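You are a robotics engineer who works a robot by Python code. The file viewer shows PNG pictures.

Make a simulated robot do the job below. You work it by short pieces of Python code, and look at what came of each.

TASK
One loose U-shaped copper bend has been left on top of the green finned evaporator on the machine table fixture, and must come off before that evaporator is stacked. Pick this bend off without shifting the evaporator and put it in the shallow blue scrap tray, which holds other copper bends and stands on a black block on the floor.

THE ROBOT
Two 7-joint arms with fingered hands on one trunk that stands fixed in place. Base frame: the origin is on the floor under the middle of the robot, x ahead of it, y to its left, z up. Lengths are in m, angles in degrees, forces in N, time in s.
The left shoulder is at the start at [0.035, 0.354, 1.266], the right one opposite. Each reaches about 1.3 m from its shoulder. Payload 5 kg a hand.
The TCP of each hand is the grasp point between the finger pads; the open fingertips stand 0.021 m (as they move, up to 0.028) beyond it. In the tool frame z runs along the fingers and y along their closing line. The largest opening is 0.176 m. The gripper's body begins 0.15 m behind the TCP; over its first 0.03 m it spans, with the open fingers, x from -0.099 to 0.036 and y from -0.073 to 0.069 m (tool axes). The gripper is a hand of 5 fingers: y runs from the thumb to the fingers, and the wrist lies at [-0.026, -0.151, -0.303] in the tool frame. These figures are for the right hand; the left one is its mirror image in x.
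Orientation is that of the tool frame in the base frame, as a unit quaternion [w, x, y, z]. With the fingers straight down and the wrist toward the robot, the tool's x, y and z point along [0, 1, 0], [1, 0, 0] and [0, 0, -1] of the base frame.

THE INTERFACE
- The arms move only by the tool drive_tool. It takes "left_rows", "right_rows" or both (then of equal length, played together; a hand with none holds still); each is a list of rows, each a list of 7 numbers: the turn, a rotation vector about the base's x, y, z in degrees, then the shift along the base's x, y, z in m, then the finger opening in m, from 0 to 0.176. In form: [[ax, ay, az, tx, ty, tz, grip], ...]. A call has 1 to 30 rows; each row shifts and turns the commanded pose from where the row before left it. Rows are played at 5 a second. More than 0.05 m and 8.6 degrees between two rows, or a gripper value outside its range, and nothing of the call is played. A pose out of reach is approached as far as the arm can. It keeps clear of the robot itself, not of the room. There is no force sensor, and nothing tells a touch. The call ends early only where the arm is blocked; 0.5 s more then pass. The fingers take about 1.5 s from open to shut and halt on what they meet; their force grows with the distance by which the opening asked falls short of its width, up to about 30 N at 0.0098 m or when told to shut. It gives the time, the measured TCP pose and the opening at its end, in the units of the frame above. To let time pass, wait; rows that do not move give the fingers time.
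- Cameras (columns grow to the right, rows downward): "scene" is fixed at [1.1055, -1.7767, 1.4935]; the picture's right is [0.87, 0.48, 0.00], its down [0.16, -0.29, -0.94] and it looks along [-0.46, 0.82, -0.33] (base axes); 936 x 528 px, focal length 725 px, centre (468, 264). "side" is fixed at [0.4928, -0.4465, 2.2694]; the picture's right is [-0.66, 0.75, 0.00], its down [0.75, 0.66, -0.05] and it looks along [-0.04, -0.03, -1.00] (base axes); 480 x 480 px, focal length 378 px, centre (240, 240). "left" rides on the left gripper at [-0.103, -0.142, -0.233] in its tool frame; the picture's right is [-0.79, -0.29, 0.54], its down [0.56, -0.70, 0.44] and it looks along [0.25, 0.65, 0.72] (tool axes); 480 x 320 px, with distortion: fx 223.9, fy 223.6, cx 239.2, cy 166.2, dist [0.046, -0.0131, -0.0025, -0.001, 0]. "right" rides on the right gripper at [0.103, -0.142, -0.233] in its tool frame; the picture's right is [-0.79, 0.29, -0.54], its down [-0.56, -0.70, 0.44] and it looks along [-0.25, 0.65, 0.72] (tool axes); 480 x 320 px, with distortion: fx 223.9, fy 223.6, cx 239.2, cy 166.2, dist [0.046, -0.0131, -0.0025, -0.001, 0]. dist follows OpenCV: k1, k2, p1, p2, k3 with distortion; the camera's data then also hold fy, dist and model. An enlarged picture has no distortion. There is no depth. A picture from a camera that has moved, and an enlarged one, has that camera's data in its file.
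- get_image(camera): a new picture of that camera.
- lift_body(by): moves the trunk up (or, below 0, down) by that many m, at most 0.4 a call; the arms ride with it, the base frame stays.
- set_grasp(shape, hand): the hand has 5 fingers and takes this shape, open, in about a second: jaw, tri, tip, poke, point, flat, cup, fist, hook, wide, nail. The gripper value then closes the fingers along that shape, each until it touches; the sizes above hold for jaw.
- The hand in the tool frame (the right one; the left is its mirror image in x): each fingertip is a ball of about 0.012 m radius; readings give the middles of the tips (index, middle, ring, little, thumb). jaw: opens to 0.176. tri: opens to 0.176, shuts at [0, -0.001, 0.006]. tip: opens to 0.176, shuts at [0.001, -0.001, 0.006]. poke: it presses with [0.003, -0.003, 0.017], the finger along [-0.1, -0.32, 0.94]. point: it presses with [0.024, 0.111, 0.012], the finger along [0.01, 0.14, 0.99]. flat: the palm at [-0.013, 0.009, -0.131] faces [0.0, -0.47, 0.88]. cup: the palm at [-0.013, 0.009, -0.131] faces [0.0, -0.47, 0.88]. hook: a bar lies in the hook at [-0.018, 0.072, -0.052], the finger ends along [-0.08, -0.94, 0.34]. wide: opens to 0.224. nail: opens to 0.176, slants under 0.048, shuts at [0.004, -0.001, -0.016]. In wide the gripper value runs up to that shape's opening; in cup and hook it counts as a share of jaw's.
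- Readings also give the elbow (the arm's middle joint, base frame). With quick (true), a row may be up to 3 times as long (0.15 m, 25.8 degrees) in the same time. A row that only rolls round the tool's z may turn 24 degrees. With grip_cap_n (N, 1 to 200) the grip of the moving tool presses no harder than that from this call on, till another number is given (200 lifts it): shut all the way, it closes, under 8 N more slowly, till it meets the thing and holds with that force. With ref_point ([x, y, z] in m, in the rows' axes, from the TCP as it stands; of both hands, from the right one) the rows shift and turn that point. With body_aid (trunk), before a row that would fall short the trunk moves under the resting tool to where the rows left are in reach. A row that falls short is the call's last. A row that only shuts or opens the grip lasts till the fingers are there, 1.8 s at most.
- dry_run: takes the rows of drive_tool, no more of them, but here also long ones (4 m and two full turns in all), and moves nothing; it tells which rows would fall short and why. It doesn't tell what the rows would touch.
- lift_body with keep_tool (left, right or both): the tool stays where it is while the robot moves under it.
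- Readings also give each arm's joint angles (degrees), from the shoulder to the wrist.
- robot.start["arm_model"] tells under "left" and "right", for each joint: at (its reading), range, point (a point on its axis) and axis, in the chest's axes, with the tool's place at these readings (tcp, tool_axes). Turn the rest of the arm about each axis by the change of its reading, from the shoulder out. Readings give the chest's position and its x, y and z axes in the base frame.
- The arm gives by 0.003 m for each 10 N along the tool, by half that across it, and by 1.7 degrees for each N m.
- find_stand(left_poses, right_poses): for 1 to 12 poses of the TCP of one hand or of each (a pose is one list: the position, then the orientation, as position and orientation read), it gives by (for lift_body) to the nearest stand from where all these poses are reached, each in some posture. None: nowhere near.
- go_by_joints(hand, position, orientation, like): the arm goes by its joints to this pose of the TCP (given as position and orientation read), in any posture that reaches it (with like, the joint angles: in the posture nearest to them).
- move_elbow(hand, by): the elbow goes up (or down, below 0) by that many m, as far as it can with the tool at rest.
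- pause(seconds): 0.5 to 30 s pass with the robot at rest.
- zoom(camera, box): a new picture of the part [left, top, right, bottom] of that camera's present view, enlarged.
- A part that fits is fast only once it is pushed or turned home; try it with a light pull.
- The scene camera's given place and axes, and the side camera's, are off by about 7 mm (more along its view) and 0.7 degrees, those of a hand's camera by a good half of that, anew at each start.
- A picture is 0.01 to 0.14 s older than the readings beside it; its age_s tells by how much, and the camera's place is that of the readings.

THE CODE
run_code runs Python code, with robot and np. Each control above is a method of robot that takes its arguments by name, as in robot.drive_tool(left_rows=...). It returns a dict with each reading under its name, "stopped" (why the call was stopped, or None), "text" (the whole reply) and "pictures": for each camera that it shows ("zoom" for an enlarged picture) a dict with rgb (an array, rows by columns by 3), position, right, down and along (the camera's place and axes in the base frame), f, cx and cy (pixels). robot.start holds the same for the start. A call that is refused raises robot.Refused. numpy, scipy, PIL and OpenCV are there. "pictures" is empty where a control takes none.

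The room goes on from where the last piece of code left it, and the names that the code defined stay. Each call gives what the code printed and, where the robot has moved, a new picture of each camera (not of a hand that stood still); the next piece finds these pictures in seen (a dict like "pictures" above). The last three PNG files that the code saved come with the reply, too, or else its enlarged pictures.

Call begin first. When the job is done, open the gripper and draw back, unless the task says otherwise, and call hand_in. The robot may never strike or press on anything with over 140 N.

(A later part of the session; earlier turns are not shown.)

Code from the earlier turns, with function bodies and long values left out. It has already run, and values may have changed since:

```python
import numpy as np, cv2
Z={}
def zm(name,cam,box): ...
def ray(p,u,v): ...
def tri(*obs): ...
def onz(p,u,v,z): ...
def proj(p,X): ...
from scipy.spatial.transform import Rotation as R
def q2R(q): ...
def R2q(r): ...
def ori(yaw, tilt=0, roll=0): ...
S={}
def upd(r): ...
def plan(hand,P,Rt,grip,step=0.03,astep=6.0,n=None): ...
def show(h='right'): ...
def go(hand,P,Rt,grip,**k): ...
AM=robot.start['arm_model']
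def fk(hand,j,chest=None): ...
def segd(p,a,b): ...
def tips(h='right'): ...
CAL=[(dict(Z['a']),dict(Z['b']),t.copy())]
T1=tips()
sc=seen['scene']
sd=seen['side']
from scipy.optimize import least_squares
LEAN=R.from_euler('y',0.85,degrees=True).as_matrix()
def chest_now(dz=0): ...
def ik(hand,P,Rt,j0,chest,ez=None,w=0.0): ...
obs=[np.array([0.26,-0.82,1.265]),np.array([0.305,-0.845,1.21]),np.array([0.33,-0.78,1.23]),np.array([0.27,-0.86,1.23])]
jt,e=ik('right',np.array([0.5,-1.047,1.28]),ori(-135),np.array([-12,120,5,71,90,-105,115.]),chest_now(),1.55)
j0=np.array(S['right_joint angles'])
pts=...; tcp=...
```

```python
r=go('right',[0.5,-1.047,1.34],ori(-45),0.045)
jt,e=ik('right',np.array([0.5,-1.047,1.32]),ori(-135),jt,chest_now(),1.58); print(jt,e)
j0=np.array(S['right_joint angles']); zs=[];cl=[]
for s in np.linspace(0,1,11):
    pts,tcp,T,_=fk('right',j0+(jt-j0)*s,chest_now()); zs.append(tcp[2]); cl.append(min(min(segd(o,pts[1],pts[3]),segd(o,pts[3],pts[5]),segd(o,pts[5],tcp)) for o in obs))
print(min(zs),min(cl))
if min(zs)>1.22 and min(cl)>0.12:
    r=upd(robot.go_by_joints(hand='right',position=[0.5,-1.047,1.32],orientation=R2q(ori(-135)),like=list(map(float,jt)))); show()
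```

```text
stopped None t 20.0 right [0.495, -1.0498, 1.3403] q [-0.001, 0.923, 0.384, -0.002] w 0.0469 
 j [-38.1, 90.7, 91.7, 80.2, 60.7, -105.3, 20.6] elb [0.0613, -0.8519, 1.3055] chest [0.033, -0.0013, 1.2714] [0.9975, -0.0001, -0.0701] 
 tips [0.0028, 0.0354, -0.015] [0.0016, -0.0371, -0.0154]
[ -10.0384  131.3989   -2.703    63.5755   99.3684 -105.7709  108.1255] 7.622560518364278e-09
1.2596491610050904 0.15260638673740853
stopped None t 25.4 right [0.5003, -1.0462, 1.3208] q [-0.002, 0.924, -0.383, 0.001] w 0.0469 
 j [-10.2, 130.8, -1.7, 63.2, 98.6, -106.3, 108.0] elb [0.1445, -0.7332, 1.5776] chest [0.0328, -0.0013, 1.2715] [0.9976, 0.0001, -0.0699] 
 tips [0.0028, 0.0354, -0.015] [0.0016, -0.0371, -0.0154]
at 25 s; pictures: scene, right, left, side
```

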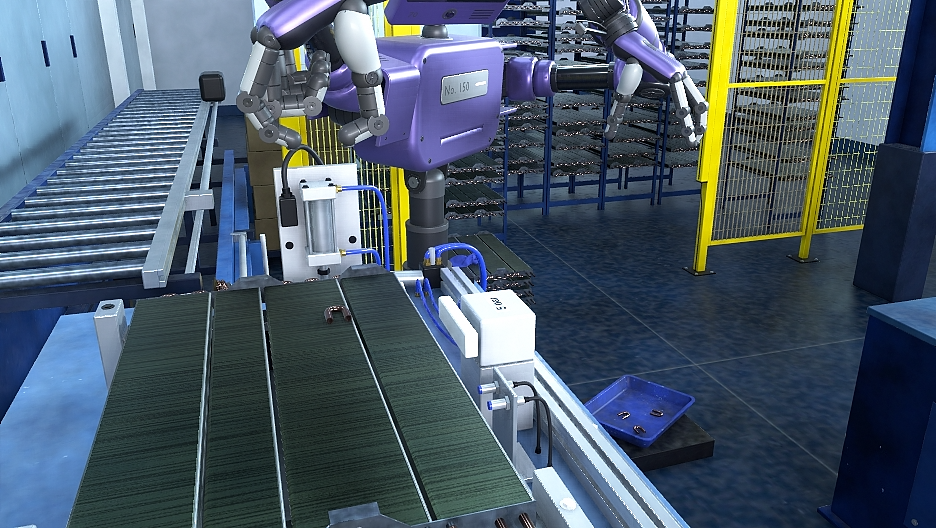

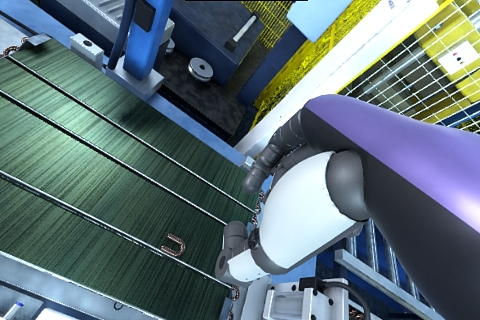

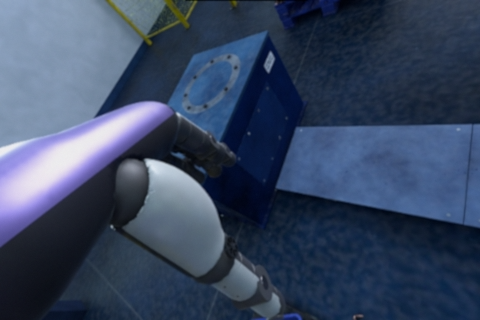

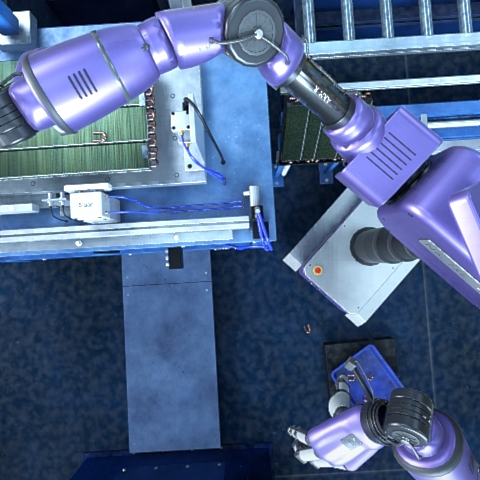

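```python
zm('h2','right',[120,190,240,270]); T2=tips()
r=go('right',[0.5,-1.047,1.23],ori(-135),0.045)
r=go('right',[0.5,-1.047,1.16],ori(-135),0.045)
zm('h3','right',[165,160,285,265]); T3=tips()
zm('s3','scene',[250,220,420,340])
for n in ('h3','s3'): print(n,proj(Z[n],T3[0]),proj(Z[n],T3[4]))
```

```text
h2 (320, 480, 3) {'position': array([ 0.6741, -1.0188,  1.5527]), 'right': array([-0.7636,  0.3551,  0.5393]), 'down': array([ 0.1034,  0.8916, -0.4407]), 'along': array([-0.6374, -0.2807, -0.7176]), 'f': 899.8, 'cx': 474.7, 'cy': -95.4, 'age_s': 0.04}
stopped None t 26.6 right [0.4995, -1.0474, 1.229] q [0.001, 0.924, -0.382, 0.001] w 0.0469 
 j [-9.2, 126.1, -3.7, 71.6, 96.2, -102.4, 115.6] elb [0.1347, -0.7577, 1.5459] chest [0.033, -0.0009, 1.2715] [0.9975, 0.0001, -0.07] 
 tips [0.0028, 0.0354, -0.015] [0.0016, -0.0371, -0.0154]
stopped None t 27.6 right [0.4999, -1.0461, 1.1596] q [0.002, 0.924, -0.382, -0.001] w 0.0469 
 j [-10.3, 123.6, -5.6, 75.7, 95.4, -98.7, 120.2] elb [0.1384, -0.7743, 1.5269] chest [0.0326, -0.001, 1.2695] [0.9975, 0.0001, -0.0707] 
 tips [0.0028, 0.0354, -0.015] [0.0016, -0.0371, -0.0154]
h3 (320, 480, 3) {'position': array([ 0.6749, -1.0185,  1.3921]), 'right': array([-0.76  ,  0.3558,  0.5439]), 'down': array([ 0.0982,  0.8901, -0.445 ]), 'along': array([-0.6424, -0.2847, -0.7115]), 'f': 684.7, 'cx': 282.9, 'cy': 18.9, 'age_s': 0.044}
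s3 (528, 936, 3) {'position': array([ 1.1055, -1.7767,  1.4935]), 'right': array([0.8747, 0.4847, 0.    ]), 'down': array([ 0.1622, -0.2928, -0.9423]), 'along': array([-0.4567,  0.8242, -0.3347]), 'f': 3191.5, 'cx': 1053.2, 'cy': 193.6, 'age_s': 0.04}
h3 [312.4051  84.9382] [264.1703 238.0165]
s3 [368.8856 168.6359] [605.3382 146.0595]
at 28 s; pictures: scene, right, side, h2.png, h3.png, s3.png
```

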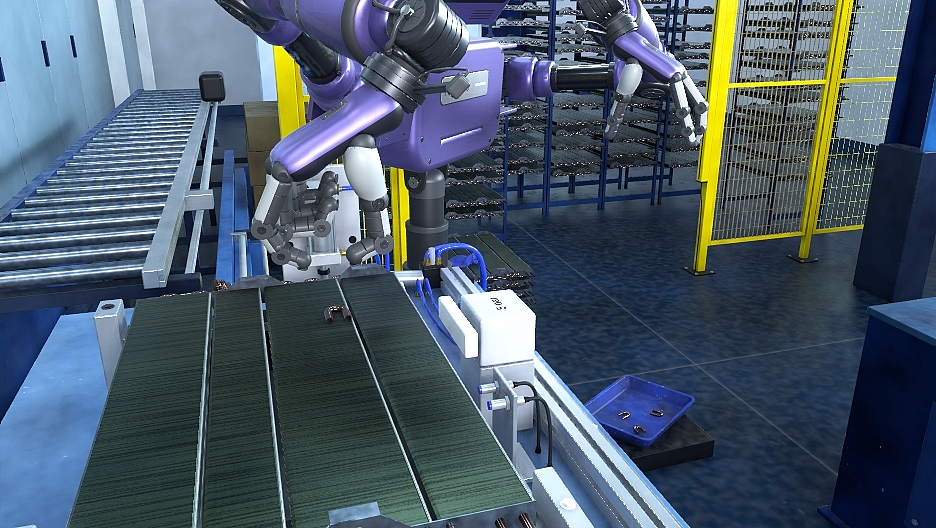

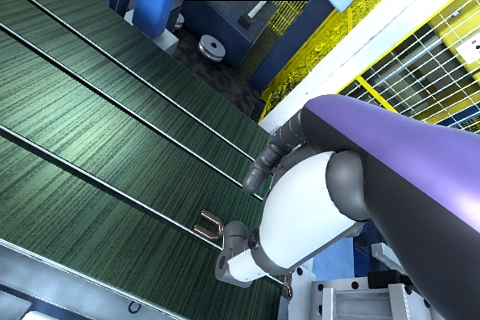

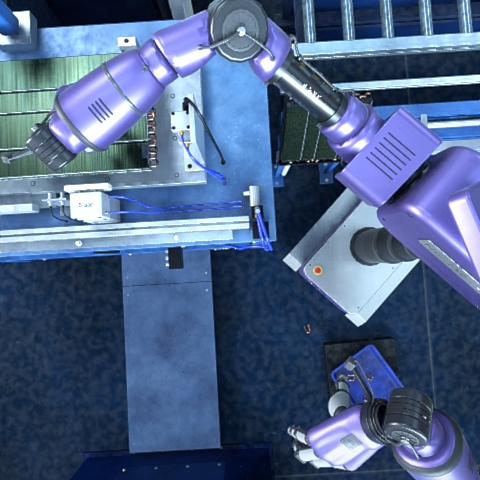

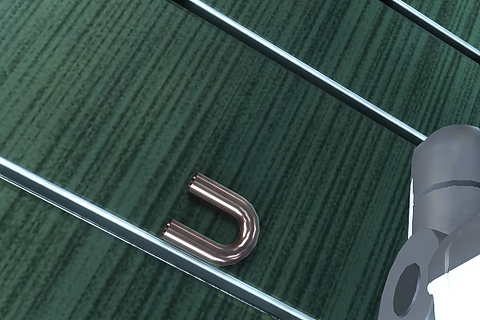

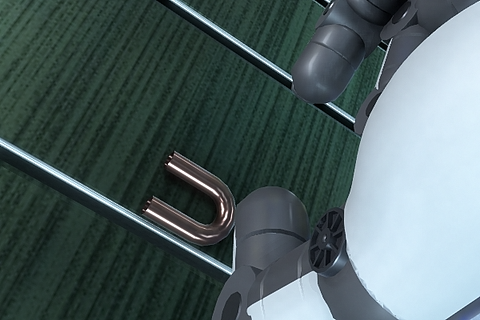

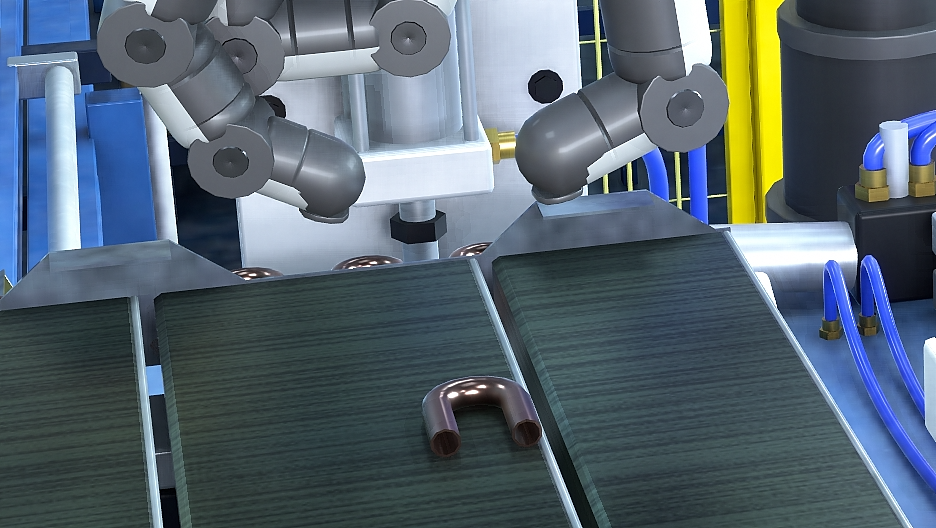

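```python
b0=dict(Z['b']); b0.update(f=3024.2,cx=1360.,cy=1064.)
a0=dict(Z['a']); a0.update(f=6382.9,cx=1594.4,cy=-184.8)
t0=CAL[0][2]
OBS=[ # cam, pic, point, uv, sigma px
('hand',Z['h1'],0,(214,176),2),('hand',Z['h1'],1,(181,156),2),('hand',Z['h1'],2,(176,226),3),
('hand',Z['h2'],0,(194,183),2),('hand',Z['h2'],1,(168,231),2),('hand',Z['h2'],2,(247,243),4),
('hand',Z['h3'],0,(169,161),2),('hand',Z['h3'],1,(148,208),2),('hand',Z['h3'],2,(225,222),4),
('scene',a0,0,(380,314),3),('scene',a0,1,(543,294),3),('scene',a0,2,(435,208),8),
('side',b0,0,(186,210),2),('side',b0,1,(188,272),2),('side',b0,2,(287,237),2),
('scene',Z['s3'],T3[0],(326,175),5),('scene',Z['s3'],T3[4],(555,151),5),
('scene',CAL[0][0],t0[0],(620,459),4),('scene',CAL[0][0],t0[4],(480,463),4),
('side',CAL[0][1],t0[0],(184,296),2),('side',CAL[0][1],t0[4],(181,233),2),
('hand',Z['h3'],T3[0],(318,77),3),('hand',Z['h3'],T3[4],(272,220),5),
('hand',Z['h1'],T1[0],(358,59),3),('hand',Z['h1'],T1[4],(311,196),5)]
def corr(p,c):
    B=np.array([p['right'],p['down'],p['along']]).T
    B2=B@R.from_rotvec(c[3:]).as_matrix(); q=dict(p)
    q['position']=p['position']+B@c[:3]; q['right'],q['down'],q['along']=B2.T
    return q
ci={'hand':0,'scene':1,'side':2}
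def BA(OBS,X0):
    n=len(X0)
    def f(x):
        C=x[:18].reshape(3,6); X=x[18:].reshape(n,3); e=[]
        for cam,p,k,uv,s in OBS:
            P=X[k] if isinstance(k,int) else k
            e+=list((proj(corr(p,C[ci[cam]]),P)-uv)/s)
        for i,s in enumerate((0.55,1,1)):
            e+=list(C[i]/(s*np.array([.005,.005,.009,.009,.009,.009])))
        return np.array(e)
    s=least_squares(f,np.r_[np.zeros(18),np.ravel(X0)],x_scale=0.01)
    cov=np.linalg.inv(s.jac.T@s.jac)
    return s.x[:18].reshape(3,6),s.x[18:].reshape(n,3),s.fun,np.sqrt(np.diag(cov))[18:]
C,X,e,sd_=BA(OBS,[[0.4994,-1.066,1.0844],[0.5172,-1.048,1.0848],[0.4805,-1.0285,1.0845]])
print(C);print(X);print(e.round(1));print(sd_)
```

```text
[[-0.0026  0.003  -0.0043  0.0018 -0.0017  0.0042]
 [ 0.0032 -0.0003 -0.001   0.0018  0.0102 -0.0007]
 [-0.0025 -0.0007 -0.0072 -0.0017 -0.0068 -0.0053]]
[[ 0.5146 -1.0699  1.0925]
 [ 0.5324 -1.0519  1.0927]
 [ 0.4956 -1.0332  1.0924]]
[ 0.4 -0.1 -0.1  0.  -1.8 -0.5 -0.1 -0.2  0.3 -0.4  0.7 -0.1 -0.3  0.2
 -0.3 -0.6  0.   0.3 -0.2 -0.1  0.2 -0.1 -0.5  0.2  0.2  0.3  0.4  0.4
 -0.5 -0.4 -0.2 -0.1  1.4  0.3  0.7 -0.4 -1.3  0.8 -0.2 -0.4 -0.5 -0.7
  0.4  0.5  0.3  1.6 -0.3 -0.1  0.4  1.  -0.9  1.1 -0.9  0.4 -0.3  0.8
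  0.6 -0.1 -0.1  0.2  1.1 -0.1 -0.5 -0.1 -0.8 -0.2 -0.8 -0.6]
[0.0007 0.0006 0.0012 0.0007 0.0006 0.0012 0.0008 0.0009 0.0016]
at 28 s; pictures: none, as the robot has not moved
```

```python
mid=(X[0]+X[1])/2; u=X[2]-mid; u[2]=0; u/=np.linalg.norm(u)
G=mid+0.020*u; yawg=np.degrees(np.arctan2(u[1],u[0]))+90-360; Rg=ori(yawg); print(G,yawg)
Pg=G-Rg.apply([0.0025,-0.0009,0]); print(Pg)
r=go('right',[Pg[0],Pg[1],1.104],Rg,0.045,step=0.012)
def look(tag):
    zm('s'+tag,'scene',[285,275,391,335]); zm('h'+tag,'right',[195,165,295,265]); T=tips()
    for n,c in (('s'+tag,1),('h'+tag,0)):
        p=corr(Z[n],C[c]); print(n,'tips',proj(p,T[0]),proj(p,T[4]),'bend',[proj(p,x).round() for x in X])
    print('tips',T[0],T[4]); return T
T4=look('4')
```

```text
[ 0.5093 -1.0468  1.0926] -134.84594672738612
[ 0.5069 -1.0457  1.0926]
stopped None t 29.2 right [0.5076, -1.0455, 1.1046] q [-0.001, 0.924, -0.382, -0.003] w 0.0469 
 j [-13.7, 121.2, -4.8, 76.8, 94.5, -95.8, 123.1] elb [0.142, -0.7814, 1.5042] chest [0.0324, -0.0002, 1.2702] [0.9975, 0.0001, -0.0704] 
 tips [0.0028, 0.0354, -0.015] [0.0016, -0.0371, -0.0154]
s4 (528, 936, 3) {'position': array([ 1.1055, -1.7767,  1.4935]), 'right': array([0.8747, 0.4847, 0.    ]), 'down': array([ 0.1622, -0.2928, -0.9423]), 'along': array([-0.4567,  0.8242, -0.3347]), 'f': 6382.9, 'cx': 1612.0, 'cy': -96.8, 'age_s': 0.024}
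h4 (320, 480, 3) {'position': array([ 0.6825, -1.0194,  1.3373]), 'right': array([-0.762 ,  0.3533,  0.5428]), 'down': array([ 0.1   ,  0.8923, -0.4403]), 'along': array([-0.6399, -0.2812, -0.7151]), 'f': 719.2, 'cx': 221.3, 'cy': 3.8, 'age_s': 0.028}
s4 tips [221.9278 209.2071] [687.9066 156.2516] bend [array([397., 402.]), array([561., 382.]), array([448., 298.])]
h4 tips [261.8057  66.0877] [213.8979 223.156 ] bend [array([175., 108.]), array([154., 159.]), array([240., 181.])]
tips [ 0.4847 -1.0726  1.1196] [ 0.535  -1.0204  1.12  ]
at 29 s; pictures: scene, right, side, s4.png, h4.png
```

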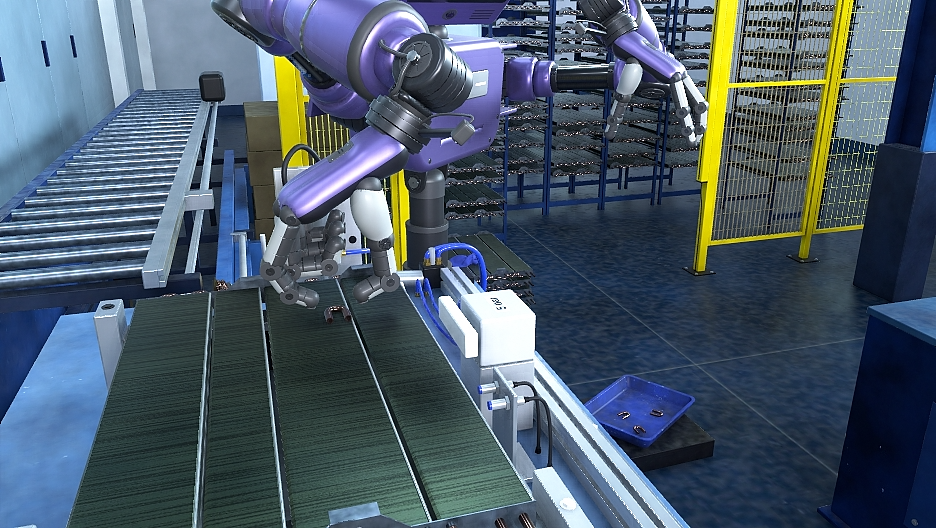

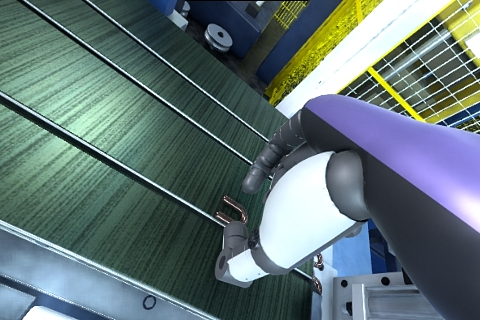

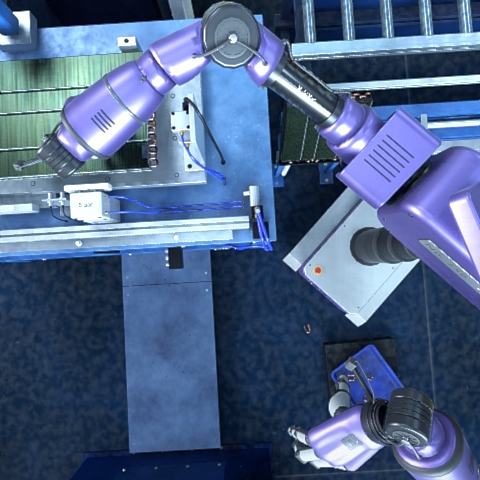

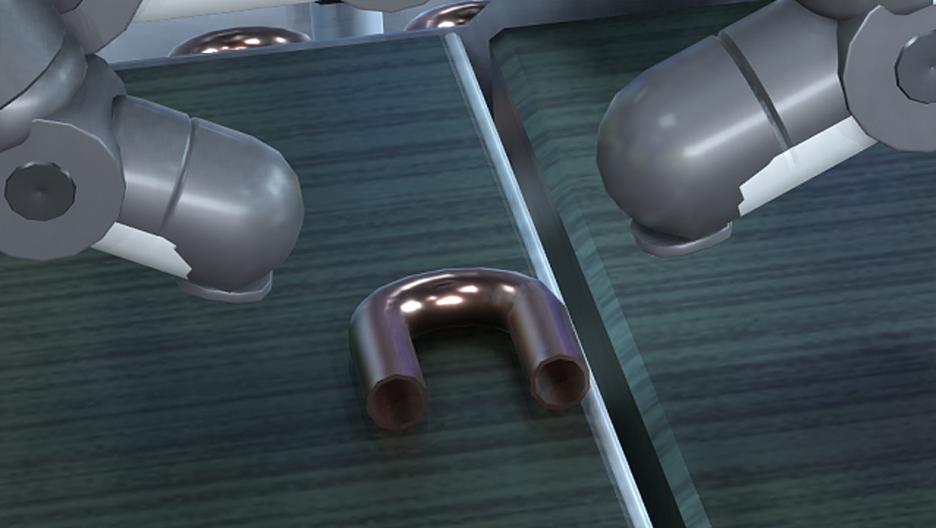

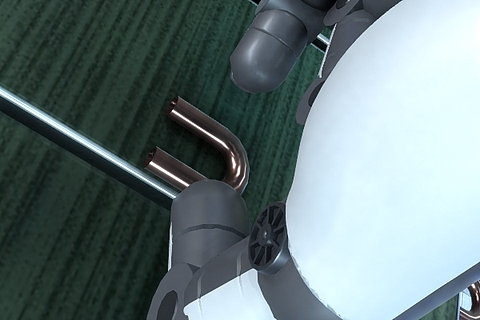

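```python
r=upd(robot.drive_tool(right_rows=[[0,0,0,-0.0002,0,-0.006,0.045],[0,0,0,-0.0002,0,-0.005,0.045],[0,0,0,0,0,-0.003,0.045],[0,0,0,0,0,-0.002,0.045],[0,0,0,0,0,0,0.045]])); show()
T5=look('5')
```

```text
stopped None t 30.6 right [0.5066, -1.0467, 1.089] q [-0.001, 0.924, -0.382, -0.002] w 0.0469 
 j [-14.3, 120.5, -4.9, 77.4, 94.1, -95.0, 124.0] elb [0.1465, -0.7847, 1.4987] chest [0.0326, -0.0003, 1.2702] [0.9975, 0.0001, -0.0706] 
 tips [0.0028, 0.0354, -0.015] [0.0016, -0.0371, -0.0154]
s5 (528, 936, 3) {'position': array([ 1.1055, -1.7767,  1.4935]), 'right': array([0.8747, 0.4847, 0.    ]), 'down': array([ 0.1622, -0.2928, -0.9423]), 'along': array([-0.4567,  0.8242, -0.3347]), 'f': 6382.9, 'cx': 1612.0, 'cy': -96.8, 'age_s': 0.041}
h5 (320, 480, 3) {'position': array([ 0.6811, -1.0204,  1.3223]), 'right': array([-0.7613,  0.3539,  0.5433]), 'down': array([ 0.1015,  0.8926, -0.4391]), 'along': array([-0.6404, -0.2792, -0.7155]), 'f': 719.2, 'cx': 221.3, 'cy': 3.8, 'age_s': 0.044}
s5 tips [218.6105 303.6488] [682.4883 248.7054] bend [array([397., 402.]), array([561., 382.]), array([448., 298.])]
h5 tips [259.4503  65.0018] [211.4442 221.8151] bend [array([190.,  97.]), array([170., 149.]), array([259., 172.])]
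tips [ 0.4836 -1.0738  1.104 ] [ 0.534  -1.0216  1.1044]
at 31 s; pictures: scene, right, side, s5.png, h5.png
```

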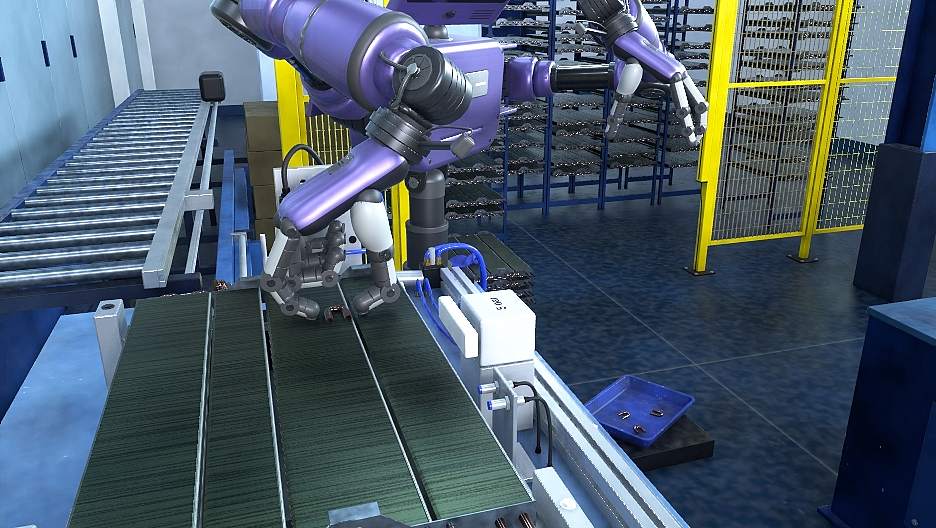

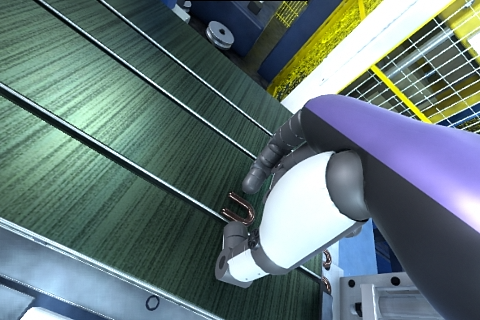

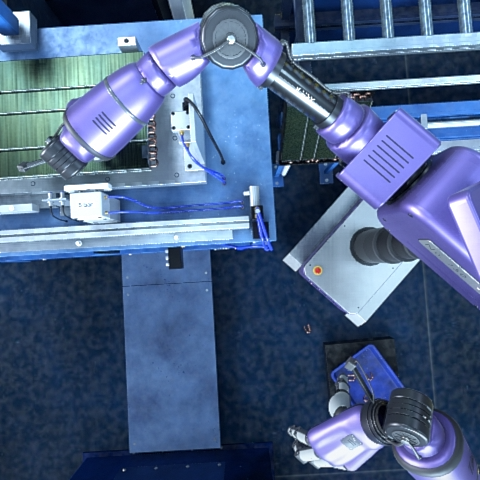

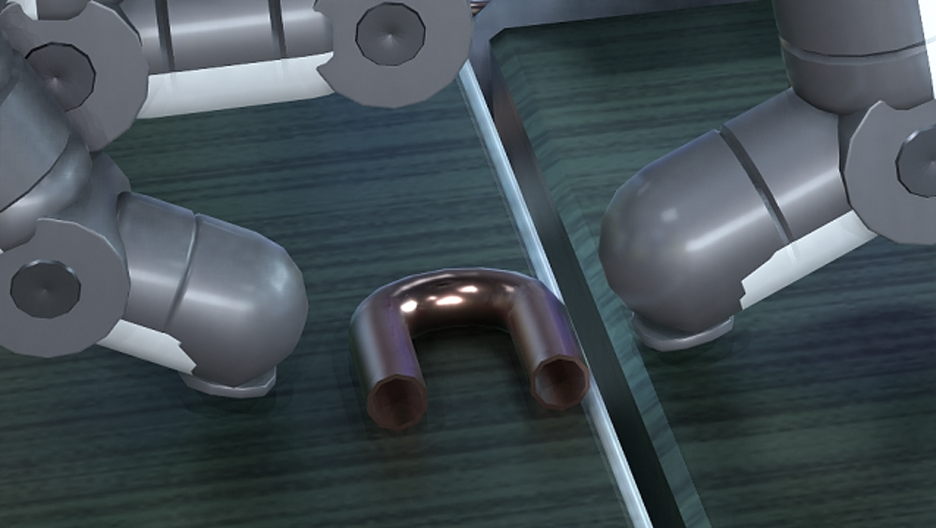

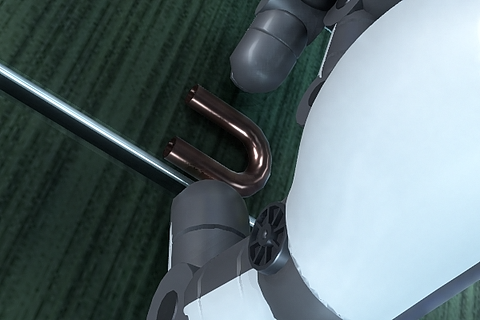

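```python
r=upd(robot.drive_tool(right_rows=[[0,0,0,0,0.0003,-0.0015,0.045],[0,0,0,0,0,-0.001,0.045],[0,0,0,0,0,0,0.045],[0,0,0,0,0,0,0.045]])); show()
T6=look('6')
```

```text
stopped None t 31.4 right [0.5061, -1.0464, 1.0874] q [-0.001, 0.924, -0.382, -0.002] w 0.0469 
 j [-14.3, 120.4, -4.9, 77.6, 94.0, -94.9, 124.2] elb [0.1443, -0.7847, 1.4998] chest [0.0325, -0.0003, 1.2702] [0.9975, 0.0001, -0.0705] 
 tips [0.0028, 0.0354, -0.015] [0.0016, -0.0371, -0.0154]
s6 (528, 936, 3) {'position': array([ 1.1055, -1.7767,  1.4935]), 'right': array([0.8747, 0.4847, 0.    ]), 'down': array([ 0.1622, -0.2928, -0.9423]), 'along': array([-0.4567,  0.8242, -0.3347]), 'f': 6382.9, 'cx': 1612.0, 'cy': -96.8, 'age_s': 0.024}
h6 (320, 480, 3) {'position': array([ 0.6803, -1.0204,  1.3207]), 'right': array([-0.762 ,  0.3521,  0.5433]), 'down': array([ 0.1005,  0.8933, -0.4379]), 'along': array([-0.6397, -0.279 , -0.7162]), 'f': 719.2, 'cx': 221.3, 'cy': 3.8, 'age_s': 0.028}
s6 tips [218.0726 311.8547] [681.5013 256.7991] bend [array([397., 402.]), array([561., 382.]), array([448., 298.])]
h6 tips [259.7512  65.5243] [211.3862 222.5275] bend [array([191.,  96.]), array([171., 148.]), array([260., 172.])]
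tips [ 0.4831 -1.0735  1.1024] [ 0.5335 -1.0213  1.1028]
at 31 s; pictures: scene, side, s6.png, h6.png
```

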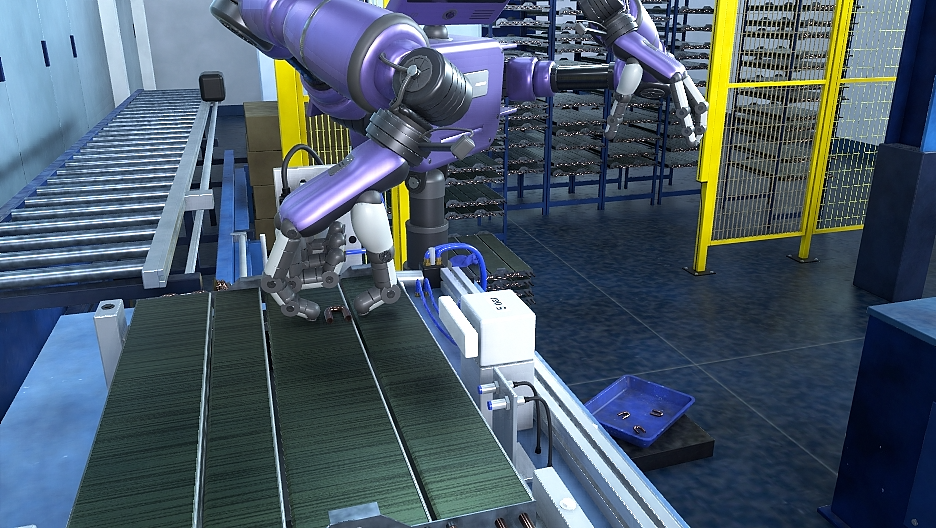

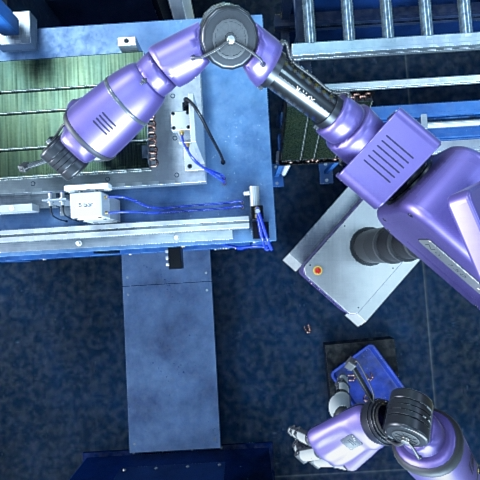

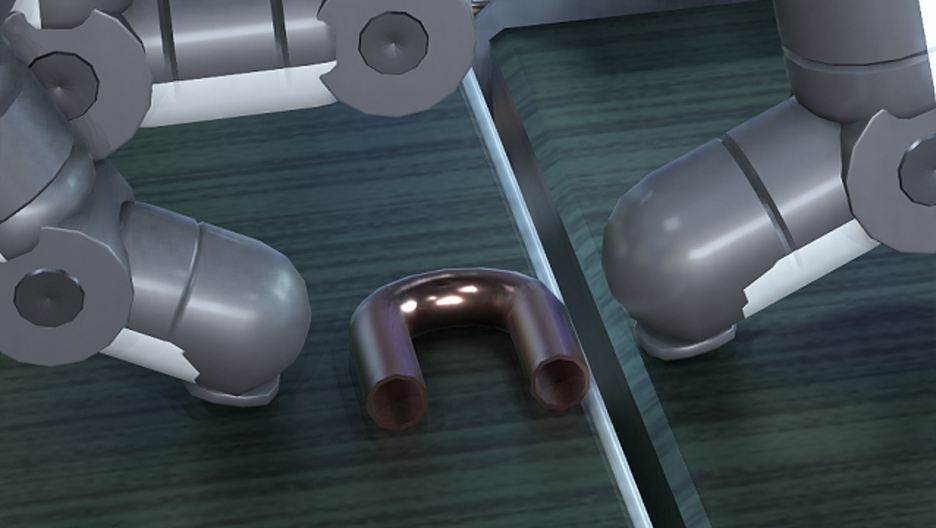

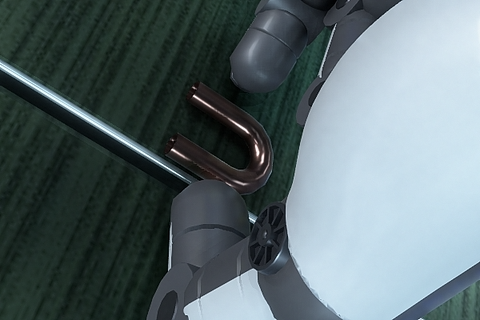

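```python
r=upd(robot.drive_tool(right_rows=[[0,0,0,0,0,-0.001,0.045],[0,0,0,0,0,0,0.045]])); show()
r=upd(robot.drive_tool(right_rows=[[0,0,0,0,0,0,0.0],[0,0,0,0,0,0,0.0],[0,0,0,0,0,0,0.0]],grip_cap_n=5)); show()
T7=look('7')
```

```text
stopped None t 32.1 right [0.5068, -1.0455, 1.0862] q [0.0, 0.924, -0.382, -0.002] w 0.0472 
 j [-14.4, 120.4, -4.9, 77.7, 94.0, -94.9, 124.4] elb [0.1427, -0.7848, 1.4979] chest [0.0324, -0.0002, 1.2702] [0.9975, 0.0001, -0.0704] 
 tips [0.0028, 0.0354, -0.015] [0.0016, -0.0371, -0.0154]
stopped None t 33.8 right [0.5071, -1.0455, 1.086] q [0.0, 0.924, -0.382, -0.002] w 0.03 
 j [-14.5, 120.4, -4.8, 77.6, 94.0, -94.9, 124.3] elb [0.1455, -0.7863, 1.4941] chest [0.0324, -0.0003, 1.2702] [0.9975, 0.0001, -0.0705] 
 tips [0.0042, 0.0258, -0.0143] [0.0036, -0.0288, -0.0168]
s7 (528, 936, 3) {'position': array([ 1.1055, -1.7767,  1.4935]), 'right': array([0.8747, 0.4847, 0.    ]), 'down': array([ 0.1622, -0.2928, -0.9423]), 'along': array([-0.4567,  0.8242, -0.3347]), 'f': 6382.9, 'cx': 1612.0, 'cy': -96.8, 'age_s': 0.024}
h7 (320, 480, 3) {'position': array([ 0.6829, -1.019 ,  1.3186]), 'right': array([-0.7618,  0.3531,  0.5431]), 'down': array([ 0.1007,  0.8927, -0.4392]), 'along': array([-0.6399, -0.2799, -0.7156]), 'f': 719.2, 'cx': 221.3, 'cy': 3.8, 'age_s': 0.028}
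s7 tips [291.3452 319.8506] [639.8783 266.6584] bend [array([397., 402.]), array([561., 382.]), array([448., 298.])]
h7 tips [253.5896  80.3913] [219.7406 196.0047] bend [array([198.,  90.]), array([178., 142.]), array([266., 166.])]
tips [ 0.4919 -1.0668  1.1003] [ 0.53   -1.0277  1.1027]
at 34 s; pictures: scene, right, side, s7.png, h7.png
```

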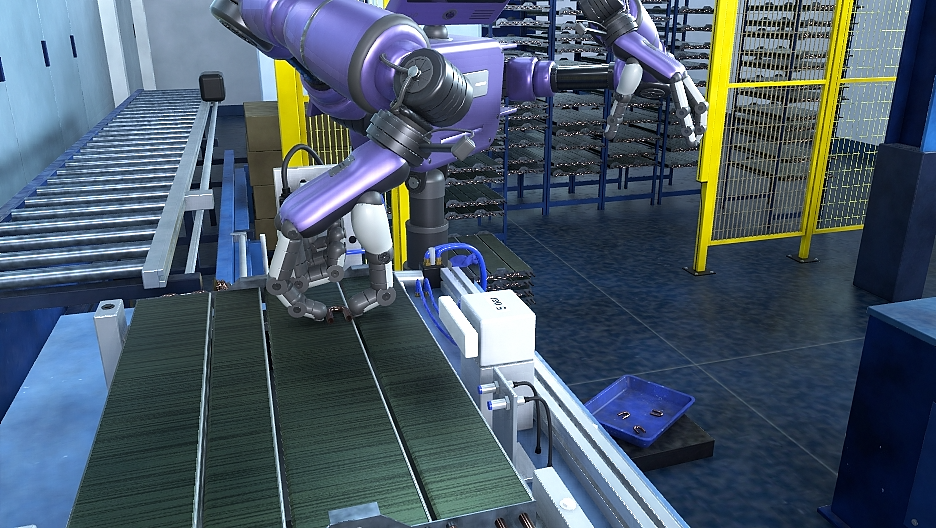

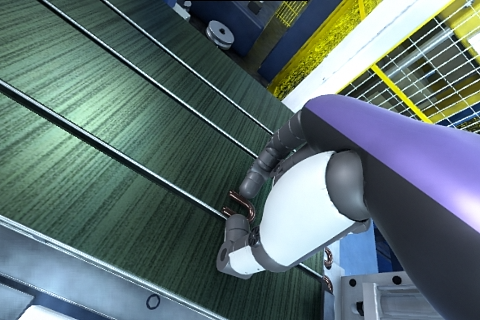

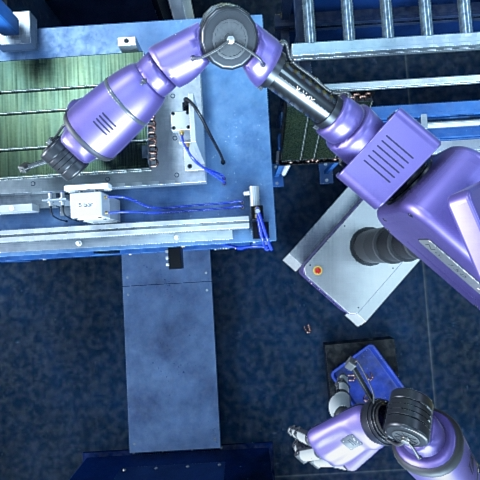

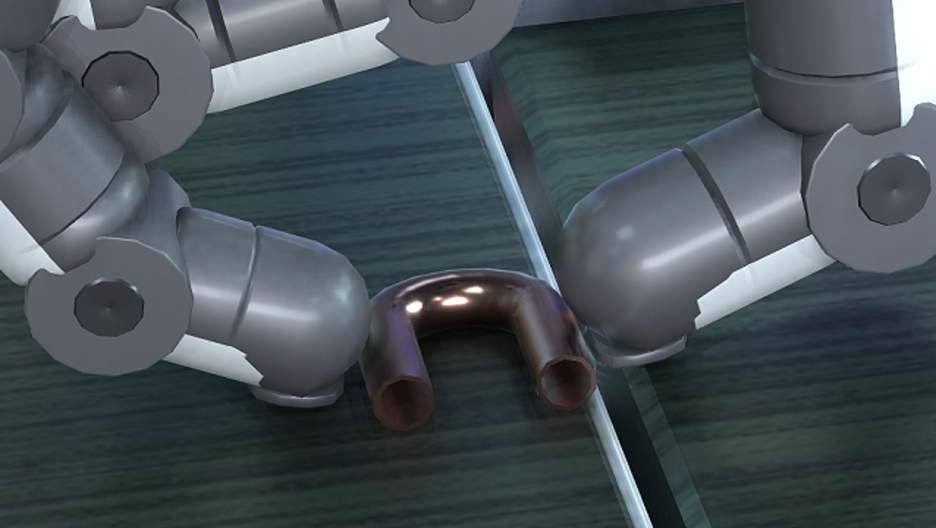

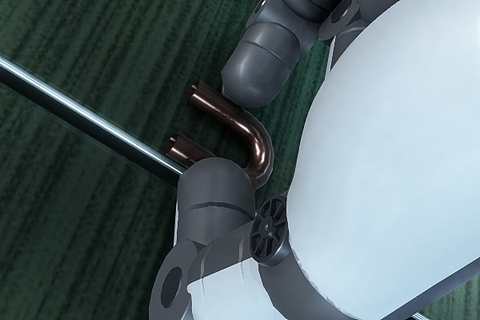

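```python
r=upd(robot.drive_tool(right_rows=[[0,0,0,0,0,0.003,0.0],[0,0,0,0,0,0.005,0.0],[0,0,0,0,0,0.006,0.0],[0,0,0,0,0,0.006,0.0],[0,0,0,0,0,0,0.0]])); show()
T8=look('8')
```

```text
stopped None t 35.5 right [0.507, -1.0461, 1.1048] q [-0.001, 0.924, -0.382, -0.002] w 0.0289 
 j [-13.8, 121.4, -5.1, 76.9, 94.9, -95.6, 123.2] elb [0.146, -0.7813, 1.5063] chest [0.0318, 0.0004, 1.2713] [0.9976, 0.0001, -0.0698] 
 tips [0.0042, 0.0258, -0.0143] [0.0031, -0.028, -0.0169]
s8 (528, 936, 3) {'position': array([ 1.1055, -1.7767,  1.4935]), 'right': array([0.8747, 0.4847, 0.    ]), 'down': array([ 0.1622, -0.2928, -0.9423]), 'along': array([-0.4567,  0.8242, -0.3347]), 'f': 6382.9, 'cx': 1612.0, 'cy': -96.8, 'age_s': 0.041}
h8 (320, 480, 3) {'position': array([ 0.6817, -1.0176,  1.3378]), 'right': array([-0.7608,  0.3538,  0.544 ]), 'down': array([ 0.1004,  0.8925, -0.4399]), 'along': array([-0.6412, -0.28  , -0.7145]), 'f': 719.2, 'cx': 221.3, 'cy': 3.8, 'age_s': 0.045}
s8 tips [280.3243 209.6565] [625.706  155.8989] bend [array([397., 402.]), array([561., 382.]), array([448., 298.])]
h8 tips [248.1836  77.2486] [215.8193 190.8779] bend [array([170., 104.]), array([149., 155.]), array([235., 177.])]
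tips [ 0.4918 -1.0674  1.1191] [ 0.529  -1.0285  1.1217]
at 35 s; pictures: scene, right, side, s8.png, h8.png
```

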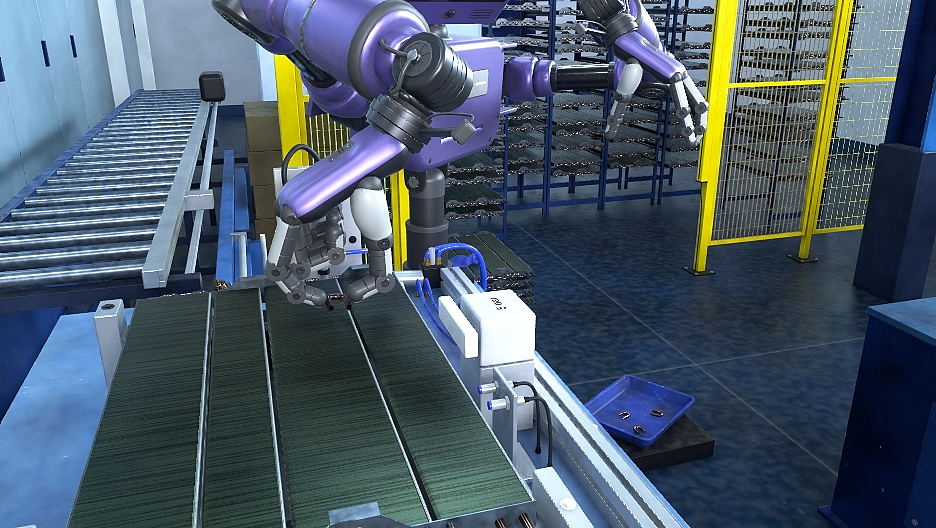

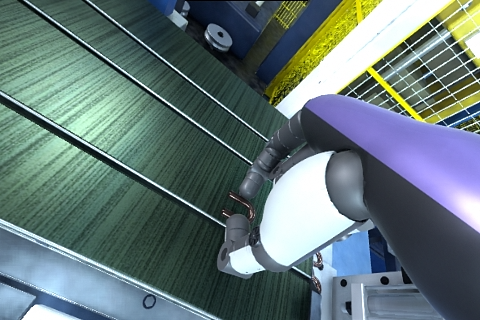

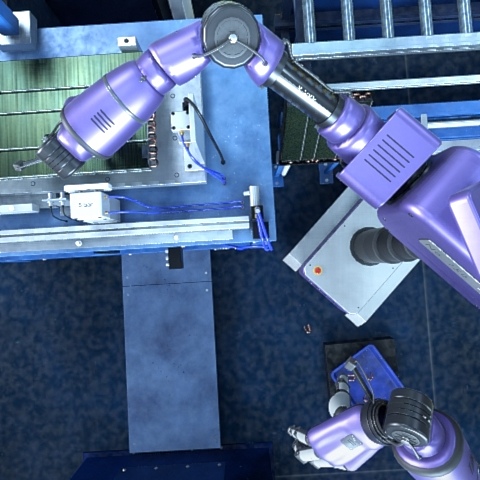

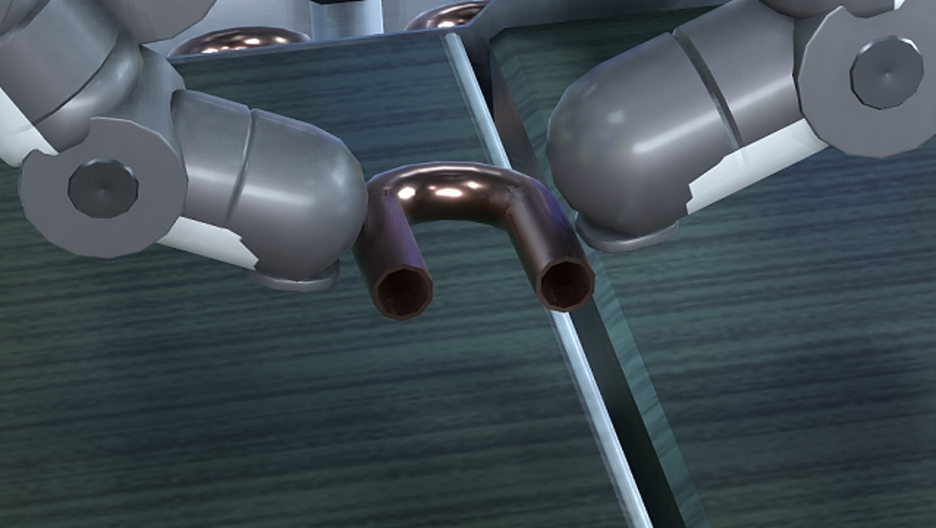

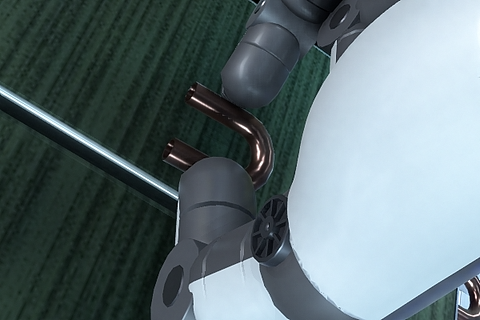

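```python
r=upd(robot.pause(seconds=20)); show()
T9=look('9')
```

```text
stopped None t 55.5 right [0.5064, -1.0462, 1.105] q [-0.001, 0.924, -0.382, -0.002] w 0.0283 
 j [-13.8, 121.4, -5.0, 76.9, 94.9, -95.5, 123.1] elb [0.146, -0.7813, 1.5063] chest [0.0319, 0.0002, 1.2713] [0.9976, 0.0, -0.0698] 
 tips [0.0042, 0.0258, -0.0143] [0.0031, -0.028, -0.0169]
s9 (528, 936, 3) {'position': array([ 1.1055, -1.7767,  1.4935]), 'right': array([0.8747, 0.4847, 0.    ]), 'down': array([ 0.1622, -0.2928, -0.9423]), 'along': array([-0.4567,  0.8242, -0.3347]), 'f': 6382.9, 'cx': 1612.0, 'cy': -96.8, 'age_s': 0.045}
h9 (320, 480, 3) {'position': array([ 0.6821, -1.0201,  1.338 ]), 'right': array([-0.7611,  0.3536,  0.5438]), 'down': array([ 0.1006,  0.8925, -0.4396]), 'along': array([-0.6408, -0.2799, -0.7149]), 'f': 719.2, 'cx': 221.3, 'cy': 3.8, 'age_s': 0.016}
s9 tips [276.7789 207.9631] [622.1714 154.2367] bend [array([397., 402.]), array([561., 382.]), array([448., 298.])]
h9 tips [252.3846  81.9454] [220.5562 196.2619] bend [array([173., 110.]), array([152., 161.]), array([238., 182.])]
tips [ 0.4912 -1.0675  1.1193] [ 0.5284 -1.0286  1.1219]
at 55 s; pictures: scene, side, s9.png, h9.png
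```

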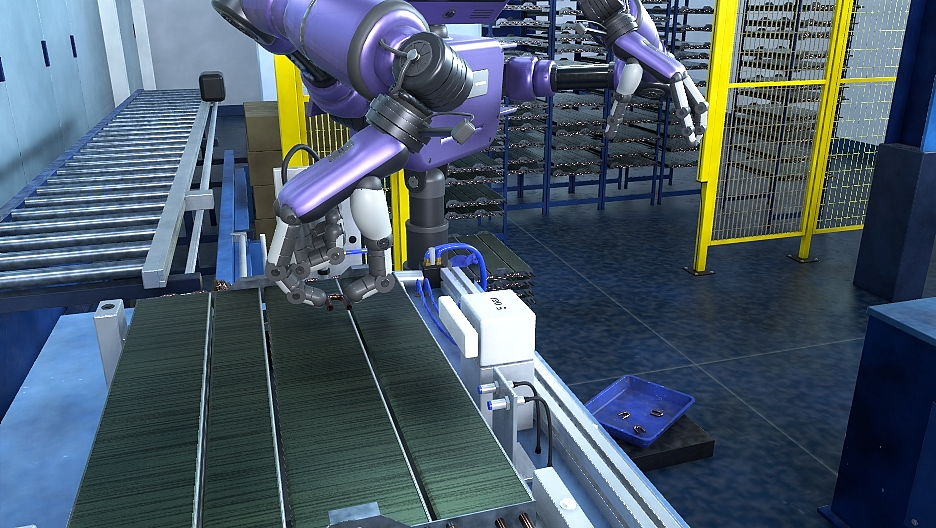

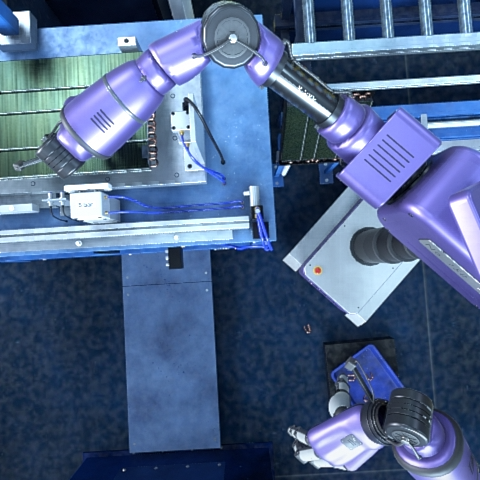

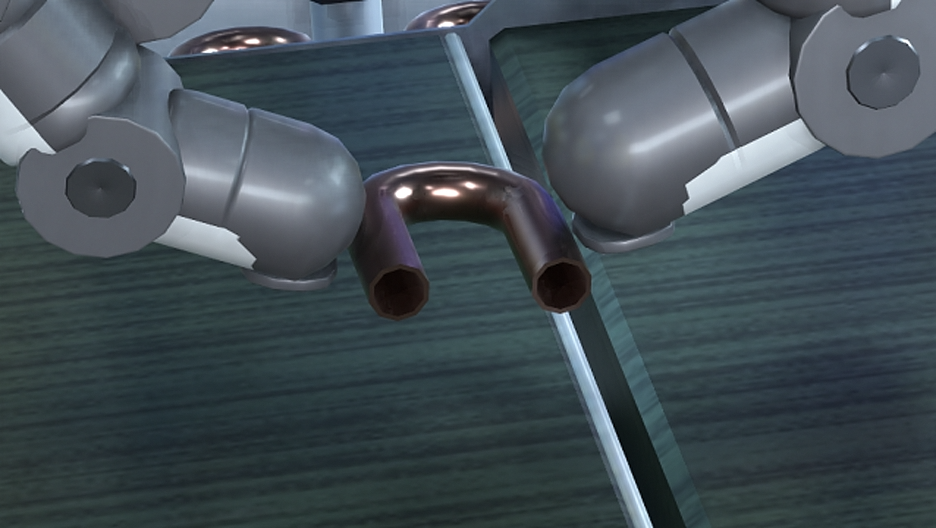

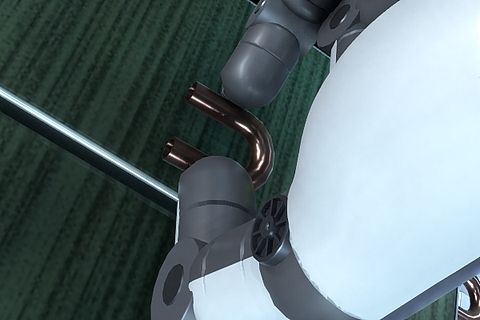

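```python
r=go('right',[0.507,-1.046,1.26],Rg,0.0,step=0.012)
sc=corr(seen['scene'],C[1]); sd=corr(seen['side'],C[2])
for n,uv in dict(post1=(698,272),post2=(803,260),pedestal=(825,512),column=(890,300),evapstack=(535,300)).items(): print(n,onz(sc,*uv,0))
for n,uv in dict(base1=(284,262),base2=(360,326),base3=(425,255),ped=(270,450),ped2=(82,452)).items(): print(n,onz(sd,*uv,0.05))
print('table corner',[onz(sd,272,248,z) for z in (0.8,0.9,1.0)])
print('blackblock',tri((sc,434,272),(sd,256,215)))
zm('a','side',[230,40,450,260]); zm('b','scene',[150,130,500,330])
```

```text
stopped None t 58.5 right [0.5087, -1.0458, 1.2597] q [-0.001, 0.925, -0.381, -0.001] w 0.0064 
 j [-10.8, 127.9, -2.0, 68.0, 97.4, -103.7, 113.0] elb [0.1444, -0.7517, 1.5586] chest [0.0321, 0.0001, 1.2715] [0.9975, 0.0, -0.07] 
 tips [0.0063, 0.0151, -0.014] [0.0033, -0.0186, -0.017]
post1 [0.3775 2.4934 0.    ]
post2 [0.9124 3.0438 0.    ]
pedestal [1.2005 0.43   0.    ]
column [1.3921 2.5488 0.    ]
evapstack [-0.304   1.6075  0.    ]
base1 [ 0.3444 -0.2552  0.05  ]
base2 [0.3269 0.3204 0.05  ]
base3 [-0.239   0.3323  0.05  ]
ped [1.2027 0.4001 0.05  ]
ped2 [ 1.9362 -0.3938  0.05  ]
table corner [array([ 0.3854, -0.3914,  0.8   ]), array([ 0.3927, -0.3953,  0.9   ]), array([ 0.4001, -0.3992,  1.    ])]
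blackblock (array([ 0.3469, -0.5168,  0.9562]), [np.float64(0.0012178717984430247), np.float64(0.001217871798443075)])
a (480, 480, 3) {'position': array([ 0.4928, -0.4465,  2.2694]), 'right': array([-0.6644,  0.7474,  0.    ]), 'down': array([ 0.7464,  0.6635, -0.0518]), 'along': array([-0.0387, -0.0344, -0.9987]), 'f': 824.8, 'cx': 21.8, 'cy': 436.4, 'age_s': 0.031}
b (528, 936, 3) {'position': array([ 1.1055, -1.7767,  1.4935]), 'right': array([0.8747, 0.4847, 0.    ]), 'down': array([ 0.1622, -0.2928, -0.9423]), 'along': array([-0.4567,  0.8242, -0.3347]), 'f': 1914.9, 'cx': 845.5, 'cy': 353.8, 'age_s': 0.019}
at 58 s; pictures: scene, right, side, a.png, b.png
```

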